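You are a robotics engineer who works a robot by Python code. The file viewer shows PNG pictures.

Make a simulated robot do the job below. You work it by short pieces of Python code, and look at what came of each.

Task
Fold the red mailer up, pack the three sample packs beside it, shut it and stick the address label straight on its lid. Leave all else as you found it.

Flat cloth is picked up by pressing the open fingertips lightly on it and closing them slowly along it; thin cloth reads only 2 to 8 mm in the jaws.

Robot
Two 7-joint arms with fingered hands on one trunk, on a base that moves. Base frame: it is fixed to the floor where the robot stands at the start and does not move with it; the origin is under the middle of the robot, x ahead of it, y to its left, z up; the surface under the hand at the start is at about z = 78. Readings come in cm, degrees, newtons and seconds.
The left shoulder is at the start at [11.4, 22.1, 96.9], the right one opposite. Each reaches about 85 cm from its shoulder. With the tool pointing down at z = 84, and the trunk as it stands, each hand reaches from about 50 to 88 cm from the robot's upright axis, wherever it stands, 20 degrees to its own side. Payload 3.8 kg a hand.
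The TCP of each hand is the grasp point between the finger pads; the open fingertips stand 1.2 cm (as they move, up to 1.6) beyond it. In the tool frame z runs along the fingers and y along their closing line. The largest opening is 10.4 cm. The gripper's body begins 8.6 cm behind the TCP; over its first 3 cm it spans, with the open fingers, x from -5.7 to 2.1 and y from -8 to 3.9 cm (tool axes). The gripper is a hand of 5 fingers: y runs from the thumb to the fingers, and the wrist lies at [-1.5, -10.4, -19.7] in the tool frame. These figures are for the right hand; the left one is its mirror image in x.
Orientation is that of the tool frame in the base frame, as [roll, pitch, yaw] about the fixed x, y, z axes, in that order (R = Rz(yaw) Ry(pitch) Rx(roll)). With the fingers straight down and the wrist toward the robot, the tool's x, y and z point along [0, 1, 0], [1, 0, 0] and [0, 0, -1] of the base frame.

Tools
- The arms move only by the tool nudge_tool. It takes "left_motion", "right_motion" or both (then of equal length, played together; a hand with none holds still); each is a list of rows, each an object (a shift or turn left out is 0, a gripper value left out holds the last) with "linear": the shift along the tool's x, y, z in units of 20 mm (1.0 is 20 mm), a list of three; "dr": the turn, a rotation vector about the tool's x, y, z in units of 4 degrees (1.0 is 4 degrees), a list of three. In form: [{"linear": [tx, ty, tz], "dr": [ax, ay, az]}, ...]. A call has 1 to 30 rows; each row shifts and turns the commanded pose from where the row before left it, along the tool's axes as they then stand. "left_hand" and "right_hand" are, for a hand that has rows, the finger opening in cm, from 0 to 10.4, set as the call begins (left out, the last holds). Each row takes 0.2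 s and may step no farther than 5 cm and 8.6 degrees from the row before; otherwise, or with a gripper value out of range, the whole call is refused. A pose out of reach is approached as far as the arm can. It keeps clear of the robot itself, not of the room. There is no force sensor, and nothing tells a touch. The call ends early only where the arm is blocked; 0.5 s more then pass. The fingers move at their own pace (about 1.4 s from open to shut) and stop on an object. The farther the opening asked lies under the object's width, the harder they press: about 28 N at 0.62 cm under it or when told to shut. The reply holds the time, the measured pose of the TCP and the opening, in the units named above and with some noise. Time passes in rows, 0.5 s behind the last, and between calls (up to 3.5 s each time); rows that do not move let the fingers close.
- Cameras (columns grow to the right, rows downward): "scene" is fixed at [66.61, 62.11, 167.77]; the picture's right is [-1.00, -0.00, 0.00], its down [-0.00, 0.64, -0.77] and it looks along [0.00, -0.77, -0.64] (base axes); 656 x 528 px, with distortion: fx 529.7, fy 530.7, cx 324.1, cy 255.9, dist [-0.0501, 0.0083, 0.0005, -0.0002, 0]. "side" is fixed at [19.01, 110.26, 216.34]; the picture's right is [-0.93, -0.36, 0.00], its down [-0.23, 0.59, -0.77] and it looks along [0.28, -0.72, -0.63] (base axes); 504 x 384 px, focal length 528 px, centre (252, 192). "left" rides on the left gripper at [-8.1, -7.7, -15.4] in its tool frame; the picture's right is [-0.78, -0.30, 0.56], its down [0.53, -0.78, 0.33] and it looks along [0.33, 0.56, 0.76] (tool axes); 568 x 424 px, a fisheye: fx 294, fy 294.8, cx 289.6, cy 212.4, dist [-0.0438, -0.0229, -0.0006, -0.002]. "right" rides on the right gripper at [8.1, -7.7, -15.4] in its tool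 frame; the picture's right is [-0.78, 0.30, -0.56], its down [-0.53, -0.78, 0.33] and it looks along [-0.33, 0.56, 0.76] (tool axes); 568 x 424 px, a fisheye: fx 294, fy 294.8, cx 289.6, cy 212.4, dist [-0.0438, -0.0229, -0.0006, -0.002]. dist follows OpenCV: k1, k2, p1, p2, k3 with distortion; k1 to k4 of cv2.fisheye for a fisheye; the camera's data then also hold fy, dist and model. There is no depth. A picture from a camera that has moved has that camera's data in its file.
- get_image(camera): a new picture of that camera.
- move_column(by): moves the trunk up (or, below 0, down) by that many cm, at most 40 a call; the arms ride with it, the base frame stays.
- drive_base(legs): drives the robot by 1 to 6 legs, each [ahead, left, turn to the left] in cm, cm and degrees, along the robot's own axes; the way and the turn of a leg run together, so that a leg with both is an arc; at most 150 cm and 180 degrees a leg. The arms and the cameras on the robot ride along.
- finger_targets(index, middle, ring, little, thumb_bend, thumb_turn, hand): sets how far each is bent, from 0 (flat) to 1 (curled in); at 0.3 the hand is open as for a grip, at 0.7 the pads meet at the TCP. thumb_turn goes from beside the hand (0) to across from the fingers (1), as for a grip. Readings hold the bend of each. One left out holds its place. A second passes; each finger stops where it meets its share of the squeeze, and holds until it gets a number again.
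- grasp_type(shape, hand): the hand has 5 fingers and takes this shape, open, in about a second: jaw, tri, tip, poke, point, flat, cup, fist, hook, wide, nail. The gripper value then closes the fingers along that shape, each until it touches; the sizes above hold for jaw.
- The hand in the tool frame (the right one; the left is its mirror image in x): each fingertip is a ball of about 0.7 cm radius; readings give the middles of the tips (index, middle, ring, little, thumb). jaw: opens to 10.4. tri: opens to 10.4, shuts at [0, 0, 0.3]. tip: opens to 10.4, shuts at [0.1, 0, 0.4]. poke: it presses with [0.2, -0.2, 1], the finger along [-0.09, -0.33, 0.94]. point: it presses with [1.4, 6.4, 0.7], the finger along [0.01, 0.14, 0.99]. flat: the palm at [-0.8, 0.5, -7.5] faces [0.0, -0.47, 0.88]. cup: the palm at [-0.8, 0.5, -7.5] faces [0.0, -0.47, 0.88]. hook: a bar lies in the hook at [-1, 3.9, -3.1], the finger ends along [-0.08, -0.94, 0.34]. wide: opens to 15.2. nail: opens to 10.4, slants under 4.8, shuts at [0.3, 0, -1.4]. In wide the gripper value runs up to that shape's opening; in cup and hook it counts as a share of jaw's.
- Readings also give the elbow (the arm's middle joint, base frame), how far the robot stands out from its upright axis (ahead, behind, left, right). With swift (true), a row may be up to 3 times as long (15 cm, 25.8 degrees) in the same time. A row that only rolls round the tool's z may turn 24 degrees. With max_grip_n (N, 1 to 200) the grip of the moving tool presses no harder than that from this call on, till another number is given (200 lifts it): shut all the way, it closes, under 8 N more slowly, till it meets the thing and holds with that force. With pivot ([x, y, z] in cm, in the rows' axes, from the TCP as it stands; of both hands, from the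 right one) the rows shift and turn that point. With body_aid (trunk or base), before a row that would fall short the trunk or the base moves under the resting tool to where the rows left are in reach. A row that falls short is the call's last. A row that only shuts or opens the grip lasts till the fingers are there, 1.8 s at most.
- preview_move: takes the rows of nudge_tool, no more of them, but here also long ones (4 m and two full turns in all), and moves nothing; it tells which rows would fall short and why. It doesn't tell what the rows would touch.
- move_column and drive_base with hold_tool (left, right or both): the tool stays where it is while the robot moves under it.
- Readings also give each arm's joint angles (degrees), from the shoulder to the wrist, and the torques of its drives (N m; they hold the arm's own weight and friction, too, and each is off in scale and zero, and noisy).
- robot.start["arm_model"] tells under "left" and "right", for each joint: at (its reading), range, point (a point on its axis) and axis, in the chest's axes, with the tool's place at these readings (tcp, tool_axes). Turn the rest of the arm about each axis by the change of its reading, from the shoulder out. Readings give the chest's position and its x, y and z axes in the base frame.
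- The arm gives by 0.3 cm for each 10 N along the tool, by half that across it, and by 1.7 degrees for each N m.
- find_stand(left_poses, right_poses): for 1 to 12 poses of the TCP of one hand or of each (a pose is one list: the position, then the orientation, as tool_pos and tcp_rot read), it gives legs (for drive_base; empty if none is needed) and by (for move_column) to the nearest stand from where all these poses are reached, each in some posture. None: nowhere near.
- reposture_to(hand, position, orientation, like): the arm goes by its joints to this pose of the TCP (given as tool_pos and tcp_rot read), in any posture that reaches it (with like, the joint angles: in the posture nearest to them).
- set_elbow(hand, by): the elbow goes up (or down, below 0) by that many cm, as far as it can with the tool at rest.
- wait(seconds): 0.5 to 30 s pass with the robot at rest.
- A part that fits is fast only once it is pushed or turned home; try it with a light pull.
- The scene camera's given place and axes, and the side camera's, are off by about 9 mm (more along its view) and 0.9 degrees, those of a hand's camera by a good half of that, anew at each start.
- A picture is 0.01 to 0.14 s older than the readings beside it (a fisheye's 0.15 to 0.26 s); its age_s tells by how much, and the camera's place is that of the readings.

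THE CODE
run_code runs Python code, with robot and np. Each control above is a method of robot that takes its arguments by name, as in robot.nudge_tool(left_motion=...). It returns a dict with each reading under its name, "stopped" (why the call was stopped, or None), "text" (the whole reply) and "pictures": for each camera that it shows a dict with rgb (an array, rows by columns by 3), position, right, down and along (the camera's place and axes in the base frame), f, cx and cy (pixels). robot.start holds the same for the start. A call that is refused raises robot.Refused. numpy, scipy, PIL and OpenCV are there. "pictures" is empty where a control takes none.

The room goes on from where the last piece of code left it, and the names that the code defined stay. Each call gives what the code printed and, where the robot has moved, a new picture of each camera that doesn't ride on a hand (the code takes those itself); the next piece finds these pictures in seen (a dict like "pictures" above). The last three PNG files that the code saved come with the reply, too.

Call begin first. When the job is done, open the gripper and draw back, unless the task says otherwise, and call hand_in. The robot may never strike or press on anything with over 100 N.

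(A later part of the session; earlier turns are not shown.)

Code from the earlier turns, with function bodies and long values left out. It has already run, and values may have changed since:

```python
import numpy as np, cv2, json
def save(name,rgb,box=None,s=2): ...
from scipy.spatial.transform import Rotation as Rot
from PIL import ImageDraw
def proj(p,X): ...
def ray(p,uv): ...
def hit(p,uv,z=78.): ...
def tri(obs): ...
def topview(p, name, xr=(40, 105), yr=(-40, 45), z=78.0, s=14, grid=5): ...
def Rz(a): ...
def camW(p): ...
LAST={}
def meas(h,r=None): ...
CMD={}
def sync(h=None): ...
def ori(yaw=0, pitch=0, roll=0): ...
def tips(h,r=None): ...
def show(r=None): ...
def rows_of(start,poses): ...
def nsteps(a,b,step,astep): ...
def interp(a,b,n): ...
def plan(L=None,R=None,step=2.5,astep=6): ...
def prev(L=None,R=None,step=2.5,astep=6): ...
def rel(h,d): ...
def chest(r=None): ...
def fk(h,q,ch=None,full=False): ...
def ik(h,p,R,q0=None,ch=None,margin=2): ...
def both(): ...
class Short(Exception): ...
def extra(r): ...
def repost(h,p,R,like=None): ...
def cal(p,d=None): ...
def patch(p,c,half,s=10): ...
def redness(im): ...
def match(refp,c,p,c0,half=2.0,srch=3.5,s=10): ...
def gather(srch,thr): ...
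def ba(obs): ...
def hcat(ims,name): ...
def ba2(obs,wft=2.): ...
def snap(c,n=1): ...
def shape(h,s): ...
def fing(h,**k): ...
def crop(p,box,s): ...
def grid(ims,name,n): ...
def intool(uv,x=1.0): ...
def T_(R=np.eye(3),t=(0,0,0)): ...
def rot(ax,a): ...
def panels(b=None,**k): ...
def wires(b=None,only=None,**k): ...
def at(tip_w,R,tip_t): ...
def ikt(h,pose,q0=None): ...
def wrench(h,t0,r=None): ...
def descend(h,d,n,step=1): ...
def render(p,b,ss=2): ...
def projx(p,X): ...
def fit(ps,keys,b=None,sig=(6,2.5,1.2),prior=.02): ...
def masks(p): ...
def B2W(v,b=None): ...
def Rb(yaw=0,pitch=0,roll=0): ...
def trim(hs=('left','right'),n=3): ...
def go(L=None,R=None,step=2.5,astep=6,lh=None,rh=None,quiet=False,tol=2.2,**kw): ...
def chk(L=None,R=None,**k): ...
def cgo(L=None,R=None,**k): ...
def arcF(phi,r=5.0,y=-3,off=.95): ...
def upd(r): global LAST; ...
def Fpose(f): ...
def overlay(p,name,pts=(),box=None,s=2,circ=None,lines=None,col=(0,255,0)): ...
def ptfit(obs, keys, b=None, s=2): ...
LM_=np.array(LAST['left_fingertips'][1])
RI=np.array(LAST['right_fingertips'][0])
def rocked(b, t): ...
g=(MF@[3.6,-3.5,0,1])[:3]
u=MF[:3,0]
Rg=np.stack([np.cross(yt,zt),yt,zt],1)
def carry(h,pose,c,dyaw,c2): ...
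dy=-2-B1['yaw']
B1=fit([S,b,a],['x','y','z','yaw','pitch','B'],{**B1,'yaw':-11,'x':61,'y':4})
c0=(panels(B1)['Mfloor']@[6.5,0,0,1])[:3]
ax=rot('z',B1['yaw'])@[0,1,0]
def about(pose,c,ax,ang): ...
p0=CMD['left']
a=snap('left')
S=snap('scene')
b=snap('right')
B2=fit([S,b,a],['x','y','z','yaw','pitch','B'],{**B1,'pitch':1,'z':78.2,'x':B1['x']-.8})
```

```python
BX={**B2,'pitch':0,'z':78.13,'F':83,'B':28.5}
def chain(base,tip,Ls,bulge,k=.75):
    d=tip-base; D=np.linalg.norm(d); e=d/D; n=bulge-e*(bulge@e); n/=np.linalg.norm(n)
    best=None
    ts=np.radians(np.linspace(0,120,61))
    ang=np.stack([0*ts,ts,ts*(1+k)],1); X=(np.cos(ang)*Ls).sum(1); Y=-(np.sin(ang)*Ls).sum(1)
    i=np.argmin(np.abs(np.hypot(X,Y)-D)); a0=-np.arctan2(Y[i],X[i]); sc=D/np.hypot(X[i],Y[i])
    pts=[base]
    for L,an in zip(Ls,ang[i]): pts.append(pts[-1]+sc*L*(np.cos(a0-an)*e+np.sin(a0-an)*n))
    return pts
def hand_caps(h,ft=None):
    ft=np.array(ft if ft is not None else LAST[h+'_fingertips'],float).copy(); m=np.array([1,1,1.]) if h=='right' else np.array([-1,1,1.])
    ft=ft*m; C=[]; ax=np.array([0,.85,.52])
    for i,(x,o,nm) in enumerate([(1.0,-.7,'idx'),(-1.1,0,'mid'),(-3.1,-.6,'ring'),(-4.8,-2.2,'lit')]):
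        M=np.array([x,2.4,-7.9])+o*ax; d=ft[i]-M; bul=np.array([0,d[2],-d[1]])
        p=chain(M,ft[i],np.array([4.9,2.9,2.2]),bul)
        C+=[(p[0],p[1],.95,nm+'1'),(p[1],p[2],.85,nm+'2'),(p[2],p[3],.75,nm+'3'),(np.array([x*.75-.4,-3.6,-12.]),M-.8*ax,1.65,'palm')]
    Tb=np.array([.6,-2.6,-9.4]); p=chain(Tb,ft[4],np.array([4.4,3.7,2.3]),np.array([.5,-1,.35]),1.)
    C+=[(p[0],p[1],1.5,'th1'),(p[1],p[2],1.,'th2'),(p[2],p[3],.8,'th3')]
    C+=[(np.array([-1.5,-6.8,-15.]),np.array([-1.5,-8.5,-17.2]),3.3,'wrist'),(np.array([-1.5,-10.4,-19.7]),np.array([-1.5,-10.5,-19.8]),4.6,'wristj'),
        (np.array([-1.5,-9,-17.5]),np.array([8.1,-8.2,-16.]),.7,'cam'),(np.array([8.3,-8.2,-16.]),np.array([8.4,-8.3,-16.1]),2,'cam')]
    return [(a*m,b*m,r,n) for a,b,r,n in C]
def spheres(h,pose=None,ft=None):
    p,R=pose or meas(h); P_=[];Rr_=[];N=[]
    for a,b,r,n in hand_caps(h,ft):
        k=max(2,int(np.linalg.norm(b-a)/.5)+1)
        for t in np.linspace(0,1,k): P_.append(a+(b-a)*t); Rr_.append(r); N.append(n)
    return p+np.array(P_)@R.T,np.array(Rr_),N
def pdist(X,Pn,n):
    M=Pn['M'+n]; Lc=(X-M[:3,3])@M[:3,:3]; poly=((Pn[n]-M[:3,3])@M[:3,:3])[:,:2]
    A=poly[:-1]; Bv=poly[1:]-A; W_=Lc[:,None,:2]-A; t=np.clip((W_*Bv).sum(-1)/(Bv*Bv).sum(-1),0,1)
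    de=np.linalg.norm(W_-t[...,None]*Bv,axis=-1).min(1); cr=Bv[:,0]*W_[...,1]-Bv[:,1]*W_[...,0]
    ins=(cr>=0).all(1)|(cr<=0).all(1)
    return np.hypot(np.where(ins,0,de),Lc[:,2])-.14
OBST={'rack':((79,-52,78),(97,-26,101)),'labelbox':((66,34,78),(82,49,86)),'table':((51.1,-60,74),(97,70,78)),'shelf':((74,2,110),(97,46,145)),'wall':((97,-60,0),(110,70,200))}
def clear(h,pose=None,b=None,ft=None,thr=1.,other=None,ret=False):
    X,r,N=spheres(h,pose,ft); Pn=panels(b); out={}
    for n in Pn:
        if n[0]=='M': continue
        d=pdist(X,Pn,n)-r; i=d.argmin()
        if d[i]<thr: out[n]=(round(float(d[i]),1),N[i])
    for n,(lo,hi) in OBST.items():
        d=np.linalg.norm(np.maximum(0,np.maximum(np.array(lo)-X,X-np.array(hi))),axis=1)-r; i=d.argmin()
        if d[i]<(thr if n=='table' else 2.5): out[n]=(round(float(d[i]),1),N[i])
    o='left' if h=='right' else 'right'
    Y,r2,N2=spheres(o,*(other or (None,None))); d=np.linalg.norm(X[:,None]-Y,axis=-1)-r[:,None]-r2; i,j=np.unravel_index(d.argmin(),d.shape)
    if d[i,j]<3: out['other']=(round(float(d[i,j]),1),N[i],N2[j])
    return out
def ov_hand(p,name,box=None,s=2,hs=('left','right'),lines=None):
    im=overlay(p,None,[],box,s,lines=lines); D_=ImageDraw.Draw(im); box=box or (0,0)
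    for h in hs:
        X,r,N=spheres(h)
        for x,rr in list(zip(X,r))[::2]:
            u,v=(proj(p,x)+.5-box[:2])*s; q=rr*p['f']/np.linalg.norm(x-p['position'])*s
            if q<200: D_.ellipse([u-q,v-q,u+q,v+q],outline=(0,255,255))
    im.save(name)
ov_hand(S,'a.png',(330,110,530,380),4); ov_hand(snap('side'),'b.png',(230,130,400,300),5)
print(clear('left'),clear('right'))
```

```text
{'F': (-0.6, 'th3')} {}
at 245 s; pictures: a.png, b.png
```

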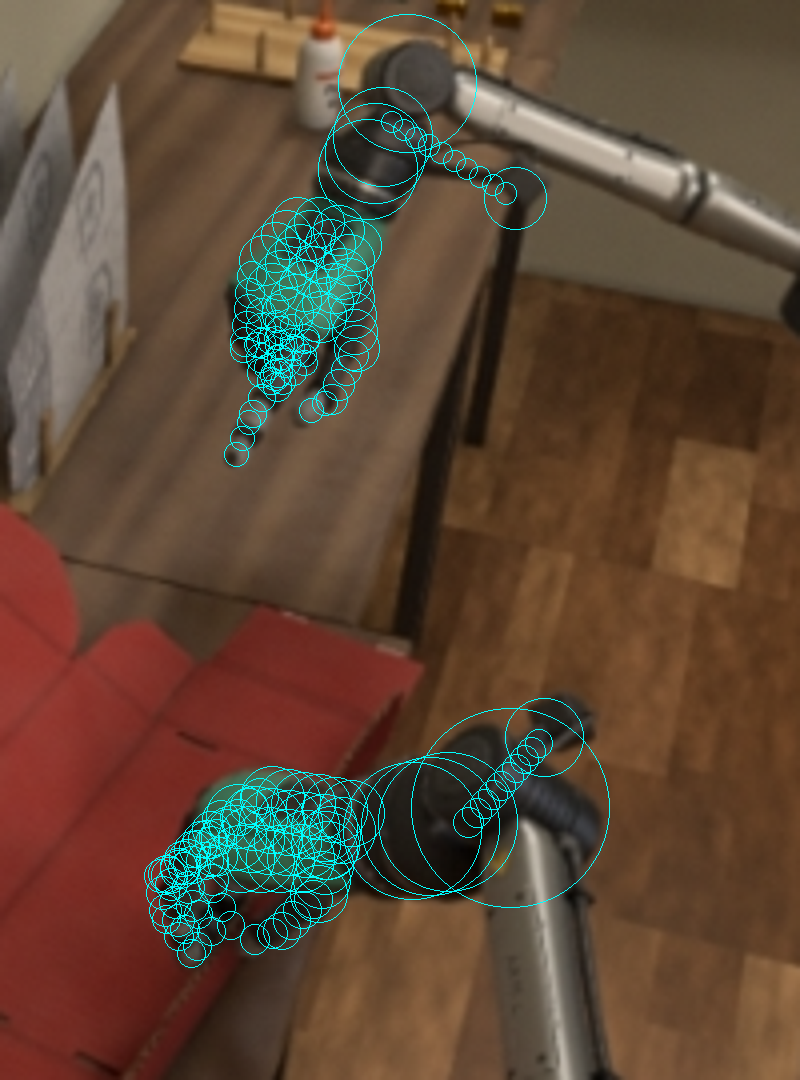

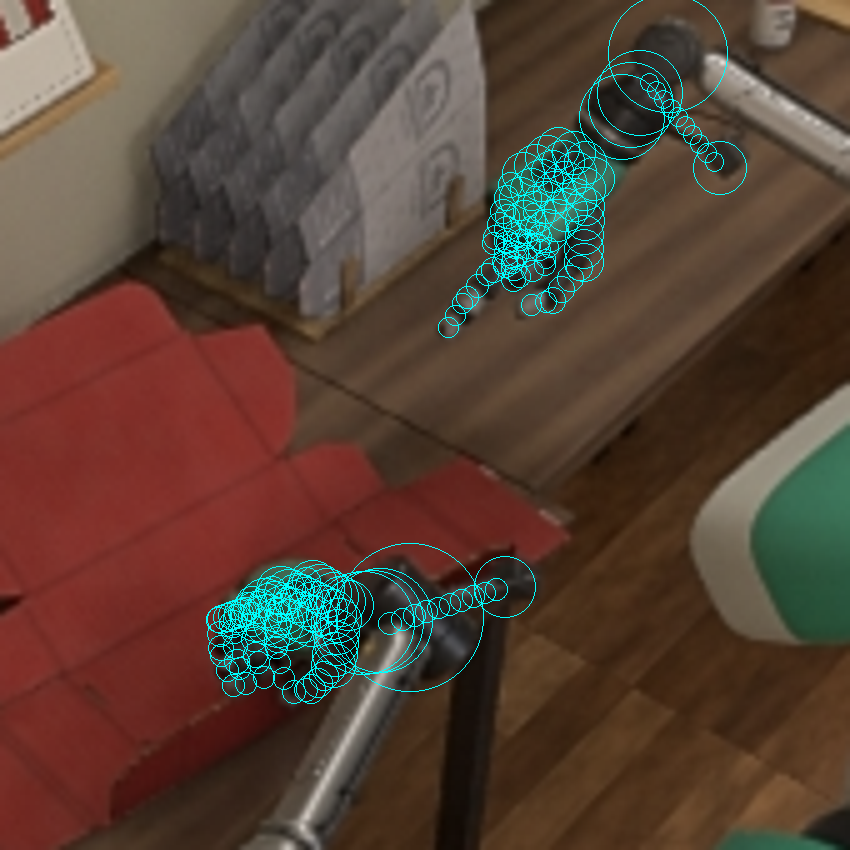

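```python
FTH=[[-0.63, 3.87, 0.38], [1.1, 3.92, 0.44], [2.74, 4.02, 0.01], [4.3, 4.12, -1.28], [-10.69, -4.7, -9.0]]
HOLD=at(B2W([-.5,-2.5,79.0]),Rb(-3,14),LM_)
for th in (30,100,120,132,138): print('hold',th,clear('left',HOLD,{**BX,'B':th,'lid':0},FTH))
def onpanel(b,n,u,v,off): return (panels(b)['M'+n]@[u,v,off,1])[:3]
def Bpose(th,s=7.6,y=-7.5,yaw=95,pit=15,roll=0):
    return at(onpanel({**BX,'B':th},'B',s,y,-.95),Rb(yaw,pit,roll),RI)
c,C=chest()
for th,s,yaw,pit in [(28,9,92,15),(40,8.5,100,18),(55,8,105,18),(70,7.5,108,15),(90,7,108,10),(110,6,105,5),(125,5.6,105,0),(138,5.6,105,-5)]:
    ps=Bpose(th,s,-7.5,yaw,pit); 
    print(th,np.round(ps[0],1),clear('right',ps,{**BX,'B':th,'lid':0},other=(HOLD,FTH)),[np.round(ik('right',*ps,ch=(c+[dx,0,0],C))[1],1) for dx in (0,4,7)])
print([np.round(ik('left',*HOLD,ch=(c+[dx,0,0],C))[0]) for dx in (0,4,7)])
```

```text
hold 30 {'floor': (-0.0, 'mid3'), 'table': (0.2, 'mid3')}
hold 100 {'floor': (-0.0, 'mid3'), 'table': (0.2, 'mid3')}
hold 120 {'floor': (-0.0, 'mid3'), 'table': (0.2, 'mid3')}
hold 132 {'floor': (-0.0, 'mid3'), 'lid': (-0.2, 'lit1'), 'table': (0.2, 'mid3')}
hold 138 {'floor': (-0.0, 'mid3'), 'B': (0.5, 'mid2'), 'lid': (-1.1, 'ring1'), 'tuck': (0.8, 'palm'), 'table': (0.2, 'mid3')}
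28 [ 73.5 -14.5  76.5] {'lid': (-0.8, 'idx3'), 'wR': (-1.7, 'palm'), 'rack': (1.7, 'wristj'), 'table': (0.6, 'th2')} [np.float64(0.4), np.float64(0.0), np.float64(0.0)]
40 [ 73.5 -14.   77.4] {'lid': (-1.0, 'idx2'), 'wR': (-1.1, 'idx1'), 'rack': (-0.4, 'wristj')} [np.float64(1.7), np.float64(0.0), np.float64(0.0)]
55 [ 72.5 -13.5  78.7] {'B': (1.0, 'idx3'), 'lid': (-0.8, 'idx1'), 'wR': (-0.8, 'idx1'), 'rack': (-0.8, 'wristj')} [np.float64(1.8), np.float64(0.0), np.float64(0.0)]
70 [ 71.1 -13.4  79.9] {'B': (0.6, 'idx3'), 'lid': (-0.1, 'idx2'), 'wR': (0.1, 'idx1'), 'rack': (-0.1, 'wristj')} [np.float64(1.3), np.float64(0.0), np.float64(0.0)]
90 [ 68.7 -13.3  80.9] {'B': (0.2, 'idx3'), 'lid': (0.0, 'idx3'), 'rack': (2.5, 'wristj')} [np.float64(0.0), np.float64(0.0), np.float64(0.0)]
110 [ 66.2 -13.3  80.7] {'B': (0.0, 'idx3'), 'lid': (0.1, 'idx3'), 'eBR': (0.5, 'th2')} [np.float64(0.0), np.float64(0.0), np.float64(0.0)]
125 [ 64.9 -13.4  80.7] {'B': (0.0, 'idx3'), 'lid': (0.3, 'idx3'), 'eBR': (0.8, 'th2')} [np.float64(0.0), np.float64(0.0), np.float64(0.0)]
138 [ 63.9 -13.3  80.9] {'B': (0.1, 'idx3'), 'lid': (0.3, 'idx3')} [np.float64(0.0), np.float64(0.0), np.float64(0.0)]
[array([111.,  41., -93., 124.,  38., -72.,  78.]), array([111.,  42., -93., 131.,  37., -77.,  82.]), array([111.,  43., -93., 137.,  36., -81.,  86.])]
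at 245 s; pictures: none, as the robot has not moved
```

```python
upd(robot.drive_base(legs=[[4,0,0]],hold_tool='both')); trim(); show()
def backoff(h,pose,b,n_dir,want=0.1,skip=('table','rack','other','floor')):
    for k in range(60):
        c_=clear(h,pose,b); d=min([v[0] for n,v in c_.items() if n not in skip]+[9])
        if d>=want: break
        pose=(pose[0]+.1*np.asarray(n_dir),pose[1])
    return pose
P0=Bpose(28.5,9,-9.5,84,8); P0=backoff('right',P0,BX,rot('z',BX['yaw'])@[.8,0,-.6]); print(P0[0],clear('right',P0,BX),P0[0]+P0[1]@RI)
Pa=(P0[0]-rot('z',BX['yaw']+80)@[9,0,0],P0[1]); print(clear('right',Pa,BX))
```

```text
left [54.79  8.65 82.41]  err [0. 0. 0.] ang 0.0 gap 0.0 q [118.3, 56.1, -89.1, 135.2, 54.5, -73.6, 62.9]
right [ 61.77 -31.75  87.34]  err [0. 0. 0.] ang 0.0 gap 5.07 q [105.6, 65.9, -64.8, 83.2, 114.2, -85.7, -50.0]
[ 74.75 -17.46  75.43] {'lid': (0.8, 'idx1'), 'wR': (0.1, 'palm'), 'rack': (1.4, 'palm'), 'table': (-0.6, 'th2')} [76.41 -8.33 79.31]
{'rack': (1.6, 'palm'), 'table': (-0.6, 'th2')}
at 248 s; pictures: scene, side
```

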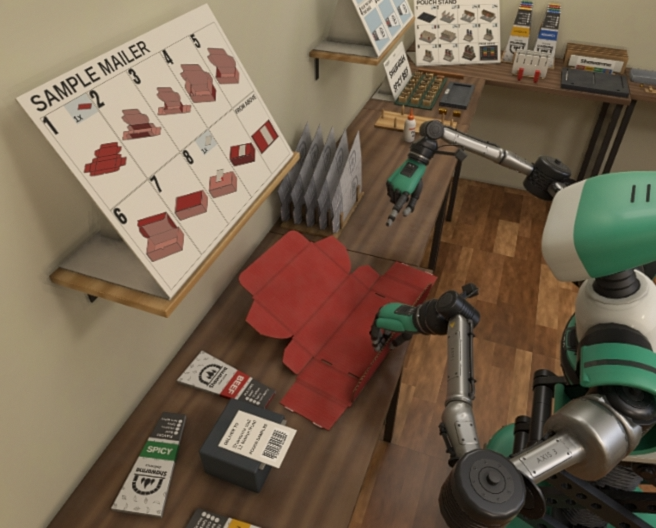

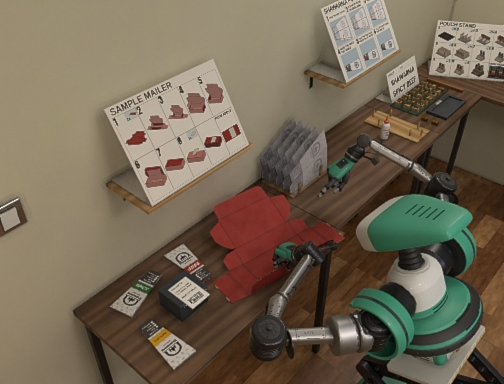

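```python
p0=CMD['left']
go(L=[(p0[0]+[0,0,-.01],p0[1]),(p0[0]+[0,0,-.02],p0[1]),(p0[0]+[0,0,-.03],p0[1]),(p0[0]+[.6,-.1,-2.2],p0[1])],lh=6.5,step=.6,max_grip_n=200,quiet=True)
fing('left',index=.45,middle=.45,ring=.45,little=.45,thumb_bend=0,thumb_turn=0); upd(robot.wait(seconds=1.5)); print(LAST['left_fingertips'],tips('left'))
LM_=np.array(LAST['left_fingertips'][1])
cgo(L=at(B2W([-.7,-2.5,79.8]),Rb(-3,14),LM_),step=1,astep=2,quiet=True)
tl=np.array(LAST['left_joint torques'])
go(L=at(B2W([-.7,-2.5,77.6]),Rb(-3,14),LM_),step=.5); print(wrench('left',tl),tips('left'))
a=snap('left');S=snap('scene'); b=snap('right')
BX=fit([S,b,a],['x','y','yaw','B'],BX)
overlay(b,'b.png',[],lines=wires()); overlay(a,'a.png',[],lines=wires())
```

```text
[[-0.59, 3.94, 0.43], [1.11, 3.99, 0.38], [2.69, 3.98, 0.11], [4.18, 4.07, -1.22], [-10.29, -5.31, -7.2]] [[58.86  6.7  80.39]
 [59.47  8.27 80.61]
 [59.95  9.74 81.02]
 [60.3  11.06 82.48]
 [45.7   0.57 85.6 ]]
left [55.21  2.12 78.27]  err [-0.11  0.24  1.27] ang 2.3 gap 14.72 q [110.5, 42.8, -94.2, 133.1, 33.0, -77.9, 84.4]
right [ 61.59 -31.61  87.36]  err [-0.18  0.14  0.02] ang 0.1 gap 5.07 q [105.5, 65.9, -64.8, 83.2, 114.2, -85.6, -50.0]
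[-1.67  5.71 23.52] [[58.84  0.63 79.03]
 [59.27  2.24 79.07]
 [59.58  3.84 79.29]
 [59.71  5.43 80.58]
 [45.96 -6.76 85.61]]
{'x': 60.71, 'y': 4.38, 'yaw': -11.44, 'B': 26.4} cost 6738
at 257 s; pictures: scene, side, b.png, a.png
```

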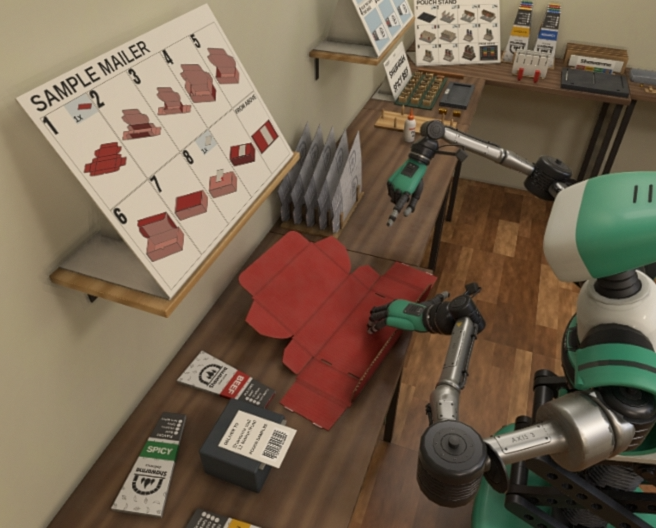

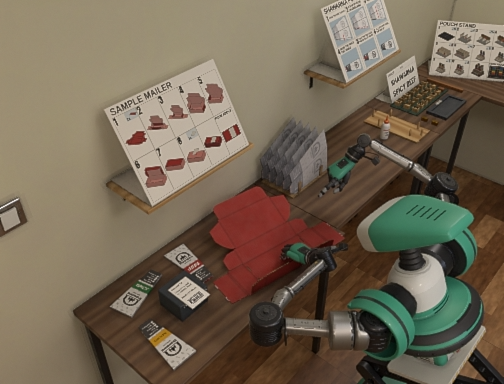

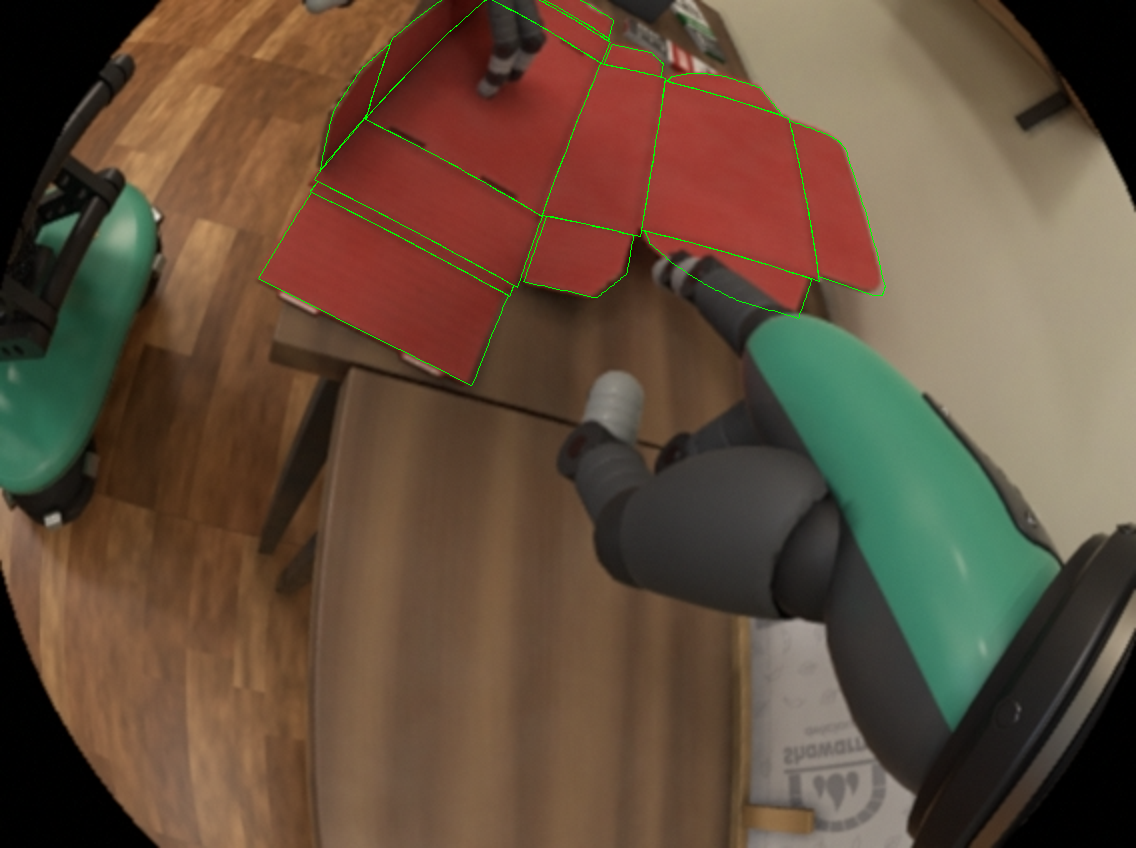

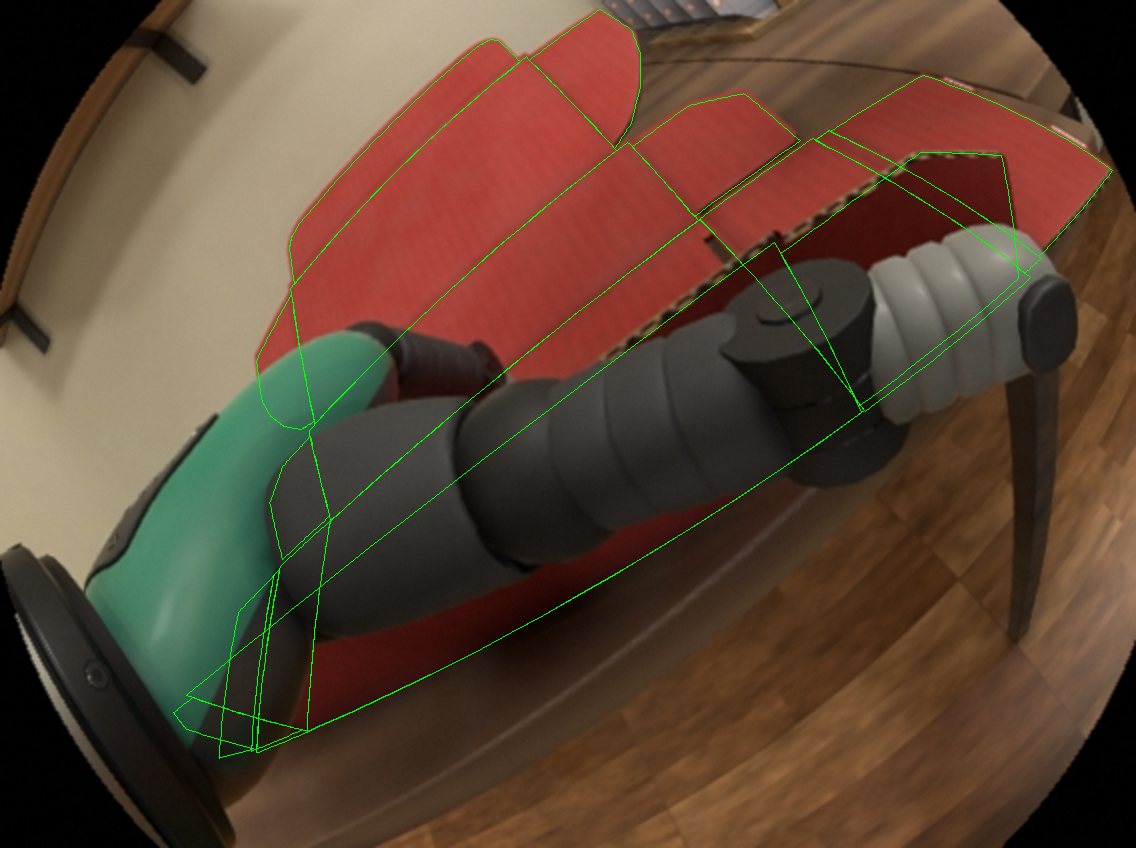

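```python
RI=np.array(LAST['right_fingertips'][0]); print(RI)
pth=[at(B2W([14.3,-22,83]),Rb(84,4),RI),at(B2W([14.3,-20,80.3]),Rb(86,6),RI),at(B2W([14.3,-11,80.3]),Rb(86,6),RI),
     Bpose(33,8.6,-9,88,10),Bpose(42,8.3,-8,90,15),Bpose(55,8,-7.5,95,16),Bpose(68,7.6,-7.5,100,15),Bpose(80,7.2,-7.5,105,12),Bpose(90,7,-7.5,108,10)]
for p_,th in zip(pth,[27,27,27,33,42,55,68,80,90]): print(clear('right',p_,{**BX,'B':th}))
chk(R=pth)
go(R=pth[:2],step=2,quiet=True); go(R=pth[2:],step=.9,astep=3)
a=snap('left');S=snap('scene'); b=snap('right')
B1=fit([S,b,a],['x','y','yaw','B','lid','wR'],{**BX,'B':88,'wR':20})
overlay(b,'b.png',[],lines=wires(B1)); overlay(a,'a.png',[],lines=wires(B1))
```

```text
[ 1.12  9.59 -2.61]
{}
{'table': (0.7, 'th2')}
{'lid': (-0.5, 'idx2'), 'wR': (-0.9, 'idx2'), 'table': (0.7, 'th2')}
{'lid': (-0.8, 'idx3'), 'wR': (-1.1, 'palm'), 'eBR': (0.6, 'th2')}
{'lid': (-0.8, 'idx2'), 'wR': (-0.7, 'palm'), 'eBR': (0.4, 'th2')}
{'lid': (-1.0, 'idx2'), 'wR': (-1.0, 'idx1'), 'eBR': (0.5, 'th2')}
{'B': (0.7, 'idx3'), 'lid': (-0.5, 'idx1'), 'wR': (-0.5, 'idx1'), 'eBR': (0.7, 'th2')}
{'B': (0.4, 'idx3'), 'lid': (0.1, 'idx3'), 'wR': (0.5, 'idx1')}
{'B': (0.3, 'idx3'), 'lid': (0.1, 'idx3')}
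left [55.19  1.97 78.21]  err [-0.13  0.1   1.21] ang 2.6 gap 14.61 q [110.4, 42.8, -94.3, 133.1, 32.4, -77.7, 84.4]
right [ 68.53 -13.12  81.2 ]  err [-0.13  0.13  0.31] ang 0.5 gap 4.42 q [101.4, 31.7, -65.2, 55.7, 117.2, -87.2, -72.3]
{'x': 60.43, 'y': 4.02, 'yaw': -11.9, 'B': 88.53, 'lid': -0.3, 'wR': 9.47} cost 8760
at 265 s; pictures: scene, side, b.png, a.png
```

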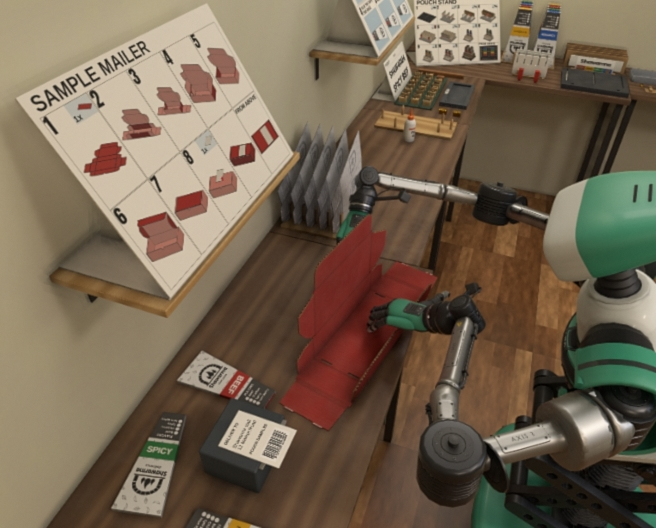

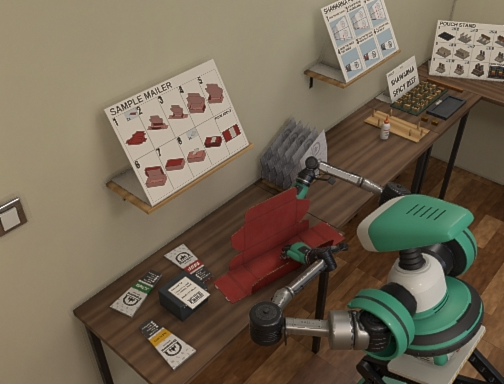

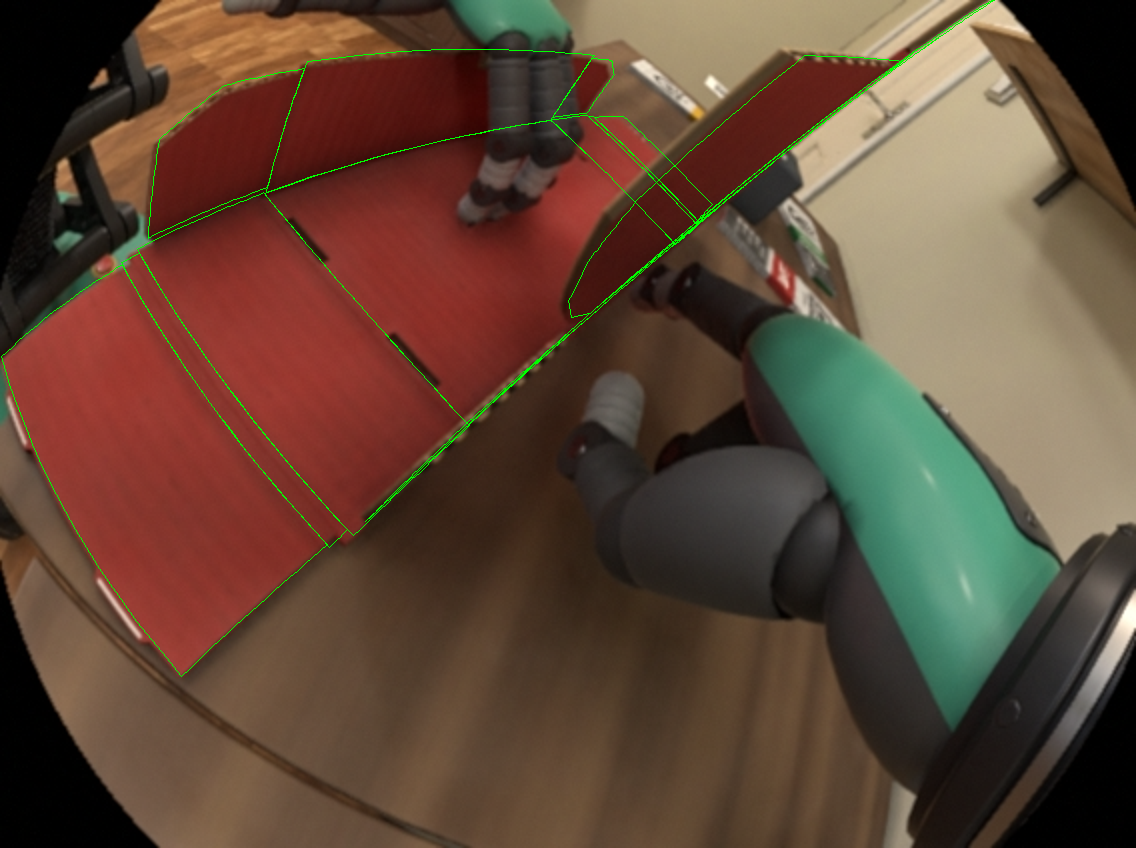

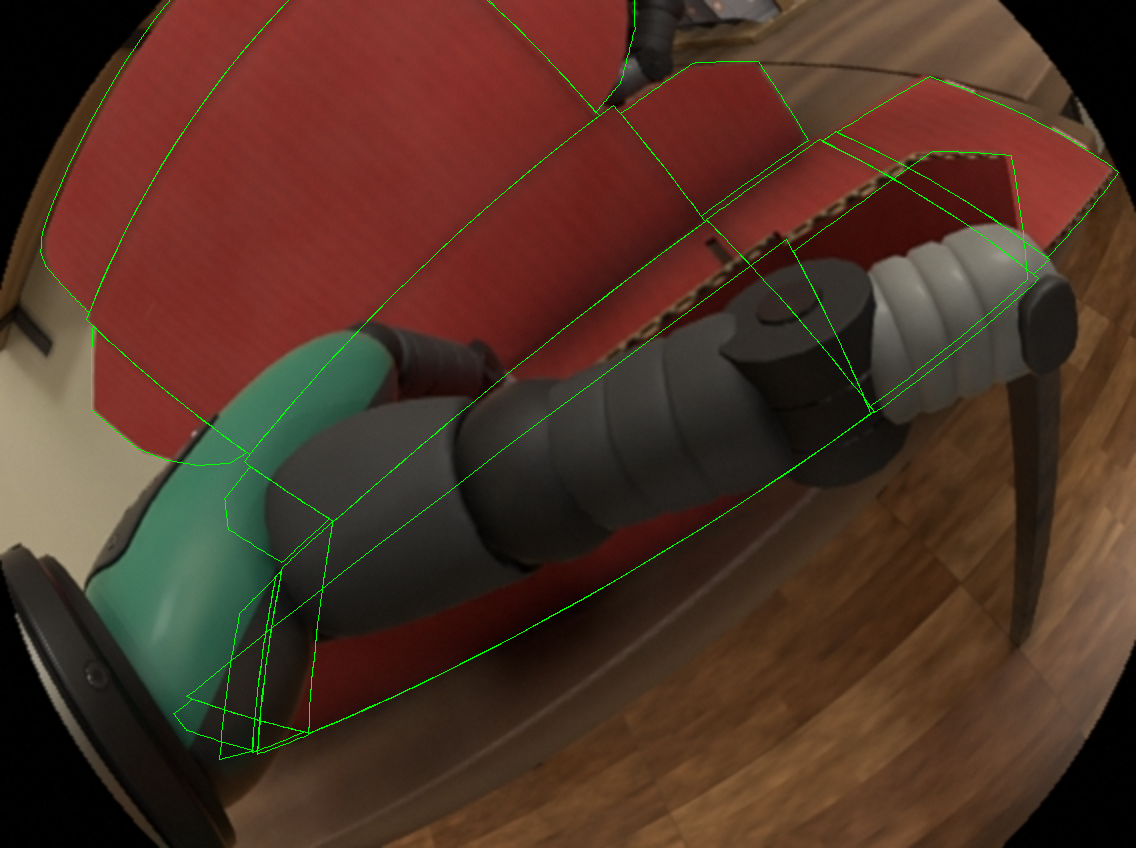

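```python
BX.update(x=60.55,y=4.15,yaw=-11.7,wR=10,lid=0)
for th in (130,135,140): print(th,clear('left',None,{**BX,'B':th}))
pth=[Bpose(th,s,-7,yaw,pit) for th,s,yaw,pit in [(100,6.4,107,7),(110,5.8,106,4),(120,5.6,105,0),(129,5.6,105,-3),(137,5.6,105,-5)]]
cgo(R=pth,step=.8,astep=3)
a=snap('left');S=snap('scene'); b=snap('right')
B1=fit([S,b],['B','lid'],{**BX,'B':130})
overlay(b,'b.png',[],lines=wires(B1))
go(R=[Bpose(th,s,-7,yaw,pit) for th,s,yaw,pit in [(120,5.6,105,0),(105,6,105,4),(90,6.5,105,7),(75,7,103,8),(68,7,100,8)]],step=1.2,quiet=True)
upd(robot.wait(seconds=2))
a=snap('left');S=snap('scene'); b=snap('right')
BX=fit([S,b,a],['x','y','yaw','B','lid'],{**BX,'B':88})
overlay(b,'c.png',[],lines=wires())
```

```text
130 {'floor': (-0.1, 'mid3'), 'F': (1.0, 'palm'), 'lid': (0.8, 'lit1'), 'table': (0.1, 'mid3')}
135 {'floor': (-0.1, 'mid3'), 'F': (1.0, 'palm'), 'lid': (-0.2, 'lit1'), 'table': (0.1, 'mid3')}
140 {'floor': (-0.1, 'mid3'), 'F': (1.0, 'palm'), 'B': (1.0, 'mid2'), 'lid': (-1.0, 'lit1'), 'tuck': (0.8, 'palm'), 'table': (0.1, 'mid3')}
left [55.22  2.25 78.16]  err [-0.1   0.37  1.16] ang 2.7 gap 14.75 q [110.4, 42.9, -94.4, 133.2, 32.4, -77.8, 84.5]
right [ 63.84 -12.91  81.27]  err [0.04 0.11 0.39] ang 1.0 gap 5.25 q [104.5, 40.2, -71.2, 79.0, 108.7, -83.6, -54.6]
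{'B': 135.19, 'lid': -15.27} cost 4452
{'x': 60.51, 'y': 4.24, 'yaw': -11.53, 'B': 86.7, 'lid': -1.5} cost 8068
at 272 s; pictures: scene, side, b.png, c.png
```

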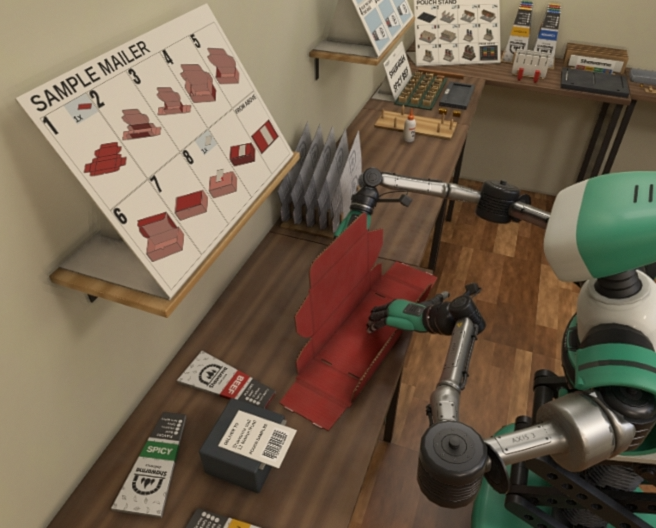

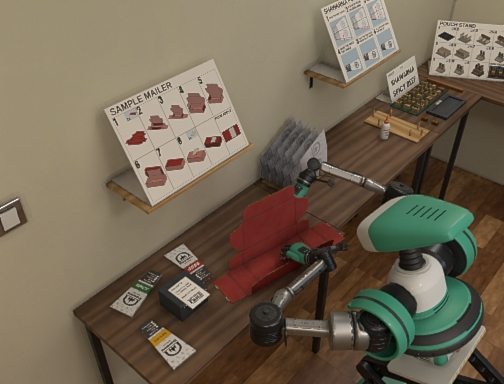

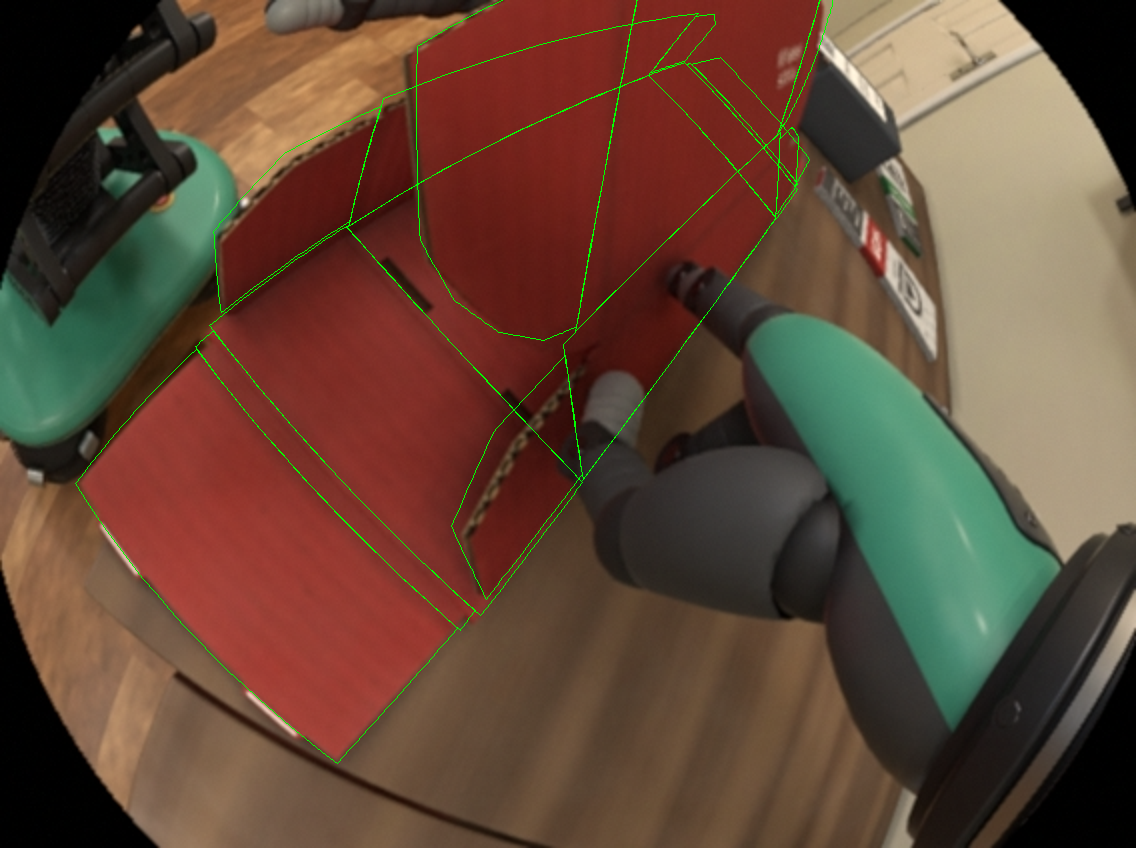

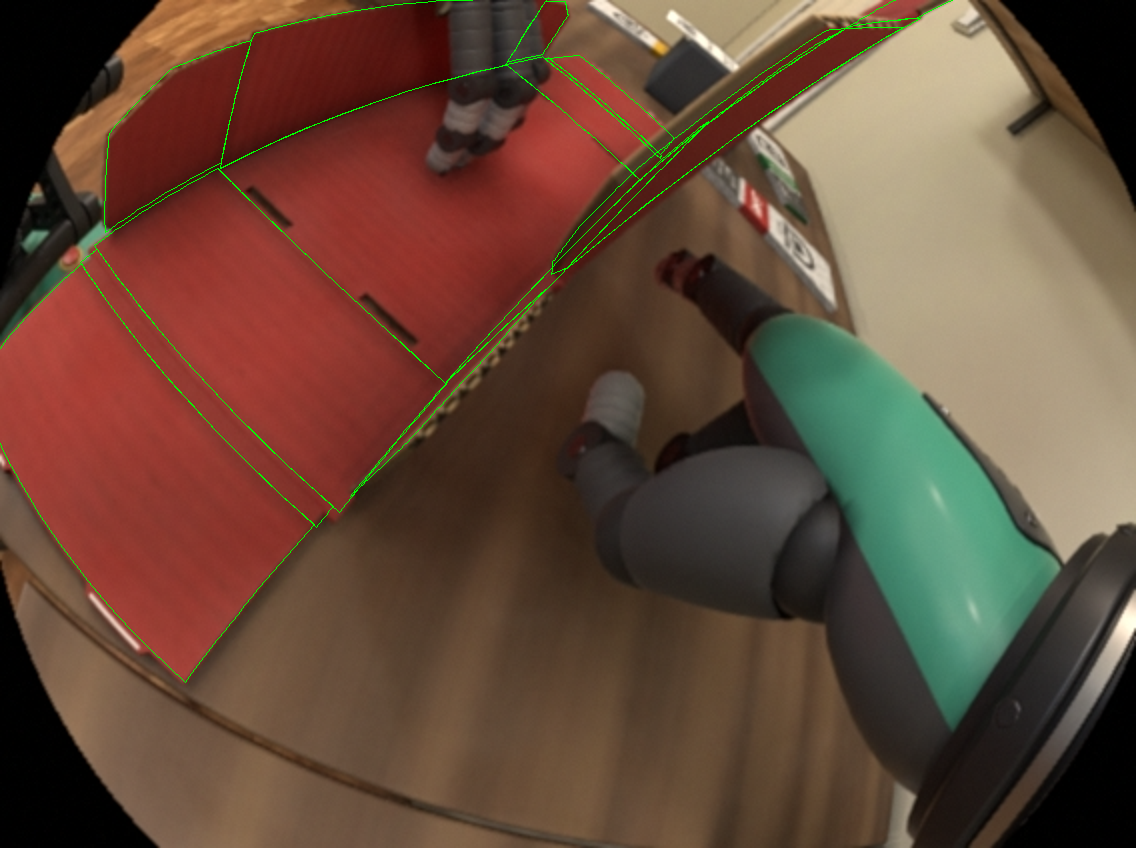

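```python
B1=ptfit([(b,(430,425),'eBR',2),(b,(530,320),'eBR',3)],['B'],BX)
pth=[Bpose(th,s,-7,yaw,pit) for th,s,yaw,pit in [(85,6.6,105,7),(100,6.0,107,7),(115,5.6,106,2),(129,5.6,105,-3),(138,5.6,105,-5),(145,5.6,105,-8)]]
cgo(R=pth,step=1,astep=3)
b=snap('right'); overlay(b,'b.png',[],lines=wires(B=132,lid=0))
go(R=[Bpose(th,s,-7,yaw,pit) for th,s,yaw,pit in [(120,5.6,105,0),(105,6,105,4),(90,6.5,105,7),(75,7,103,8),(68,7,100,8)]],step=1.2,quiet=True)
upd(robot.wait(seconds=2))
a=snap('left');S=snap('scene'); b=snap('right')
BX=fit([S,b,a],['B','lid'],{**BX,'B':89})
overlay(b,'c.png',[],lines=wires())
```

```text
{'B': 84.84} [-0.8  0.8]
left [55.31  2.13 78.41]  err [-0.02  0.26  1.41] ang 2.8 gap 14.65 q [110.4, 43.0, -94.4, 133.1, 32.2, -77.9, 84.5]
right [ 63.31 -13.02  81.43]  err [ 0.08 -0.14  0.56] ang 1.6 gap 5.09 q [105.9, 40.5, -73.0, 80.9, 107.1, -83.6, -51.9]
{'B': 95.08, 'lid': -2.64} cost 8750
at 279 s; pictures: scene, side, b.png, c.png
```

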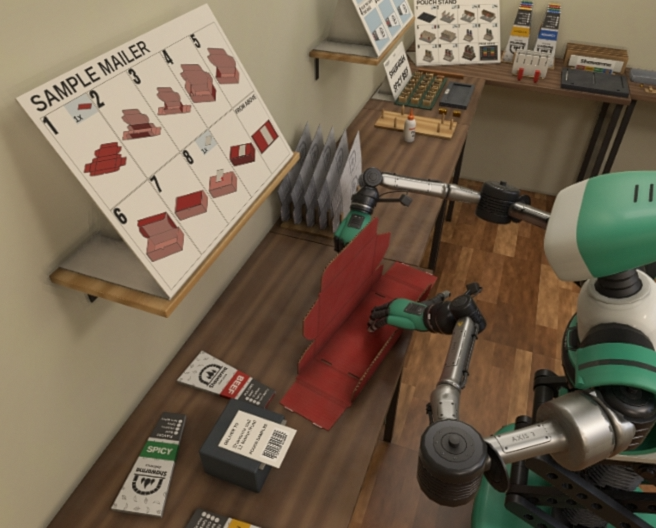

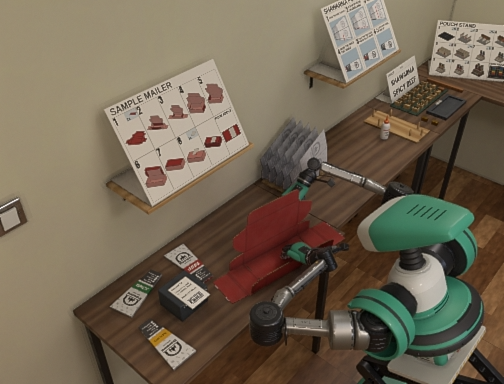

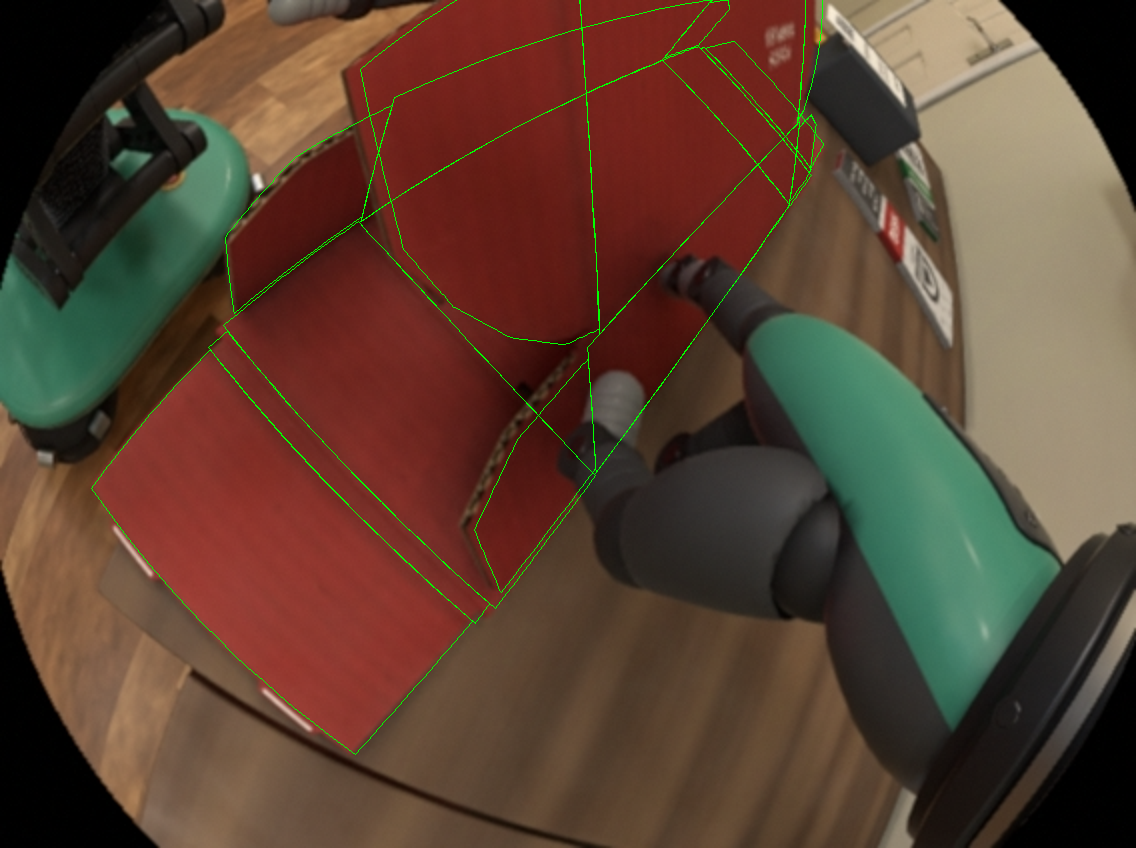

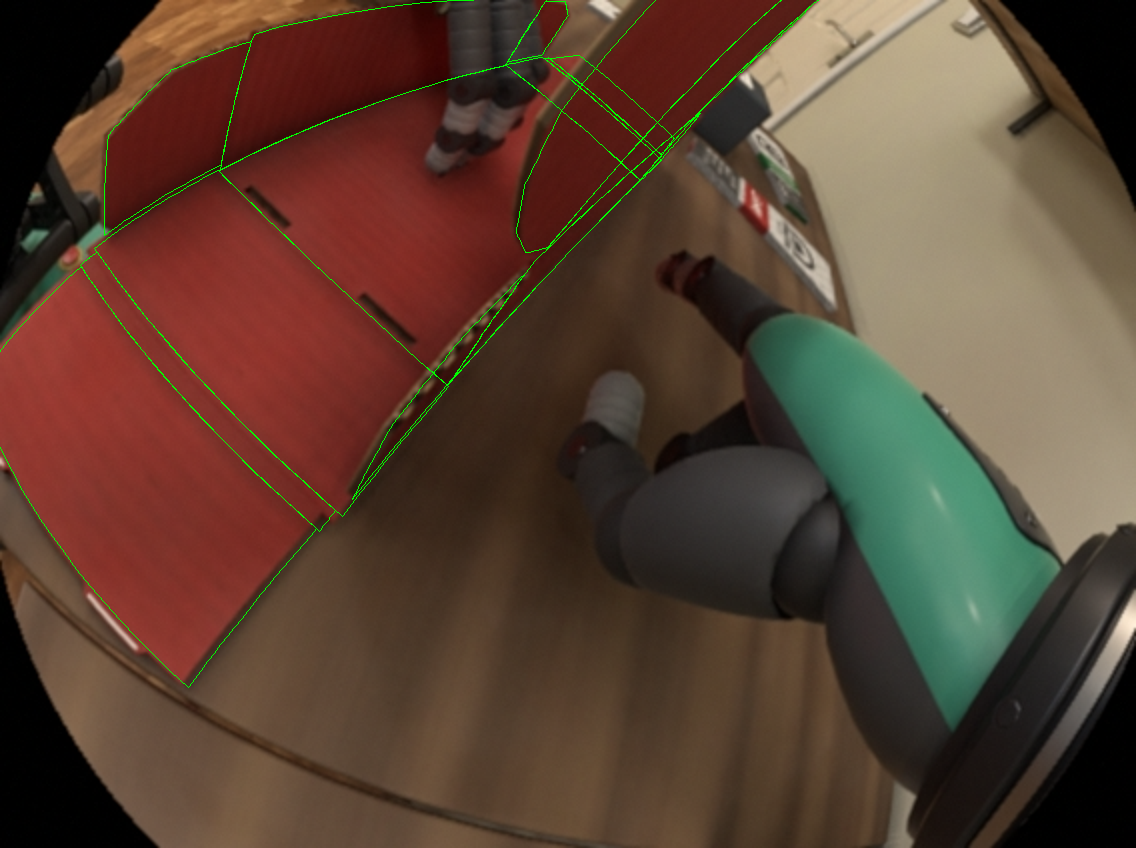

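```python
BX.update(x=60.35,y=4.35,yaw=-11.3,B=94,lid=-2)
Rw=Rb(75,5)
pth=[at(B2W([10,-22,85]),Rb(92,5),RI),at(B2W([8,-23,91]),Rb(85,5),RI),at(B2W([2,-22,92]),Rw,RI),at(B2W([2.5,-16,92]),Rw,RI)]
for p_ in pth: print(clear('right',p_))
pth2=[at(B2W([10.6,-16.3,91.6]),Rb(68,5),RI)]
print(clear('right',pth2[0],{**BX,'B':72}))
chk(R=pth+pth2); go(R=pth,step=2,quiet=True); go(R=pth2,step=.8)
b=snap('right'); save('a.png',b['rgb'])
go(R=[at(B2W([4,-16,92]),Rw,RI),at(B2W([4,-23,90]),Rw,RI)],step=1.2,quiet=True)
a=snap('left');S=snap('scene'); b=snap('right')
BX=fit([S,b,a],['x','y','yaw','B','lid','wR'],{**BX,'B':82,'wR':5})
overlay(b,'b.png',[],lines=wires());overlay(a,'c.png',[],lines=wires())
```

```text
{}
{}
{}
{}
{'wR': (-0.8, 'idx3')}
left [55.14  1.71 78.33]  err [-0.18 -0.17  1.33] ang 2.6 gap 14.71 q [110.8, 42.8, -93.9, 133.4, 33.1, -77.8, 84.2]
right [ 63.13 -22.14  88.39]  err [-0.23 -0.02  0.23] ang 0.5 gap 5.03 q [105.3, 63.3, -65.0, 96.0, 106.5, -70.6, -25.0]
{'x': 60.7, 'y': 4.43, 'yaw': -11.53, 'B': 82.1, 'lid': -4.67, 'wR': 9.52} cost 6996
at 289 s; pictures: scene, side, a.png, b.png, c.png
```

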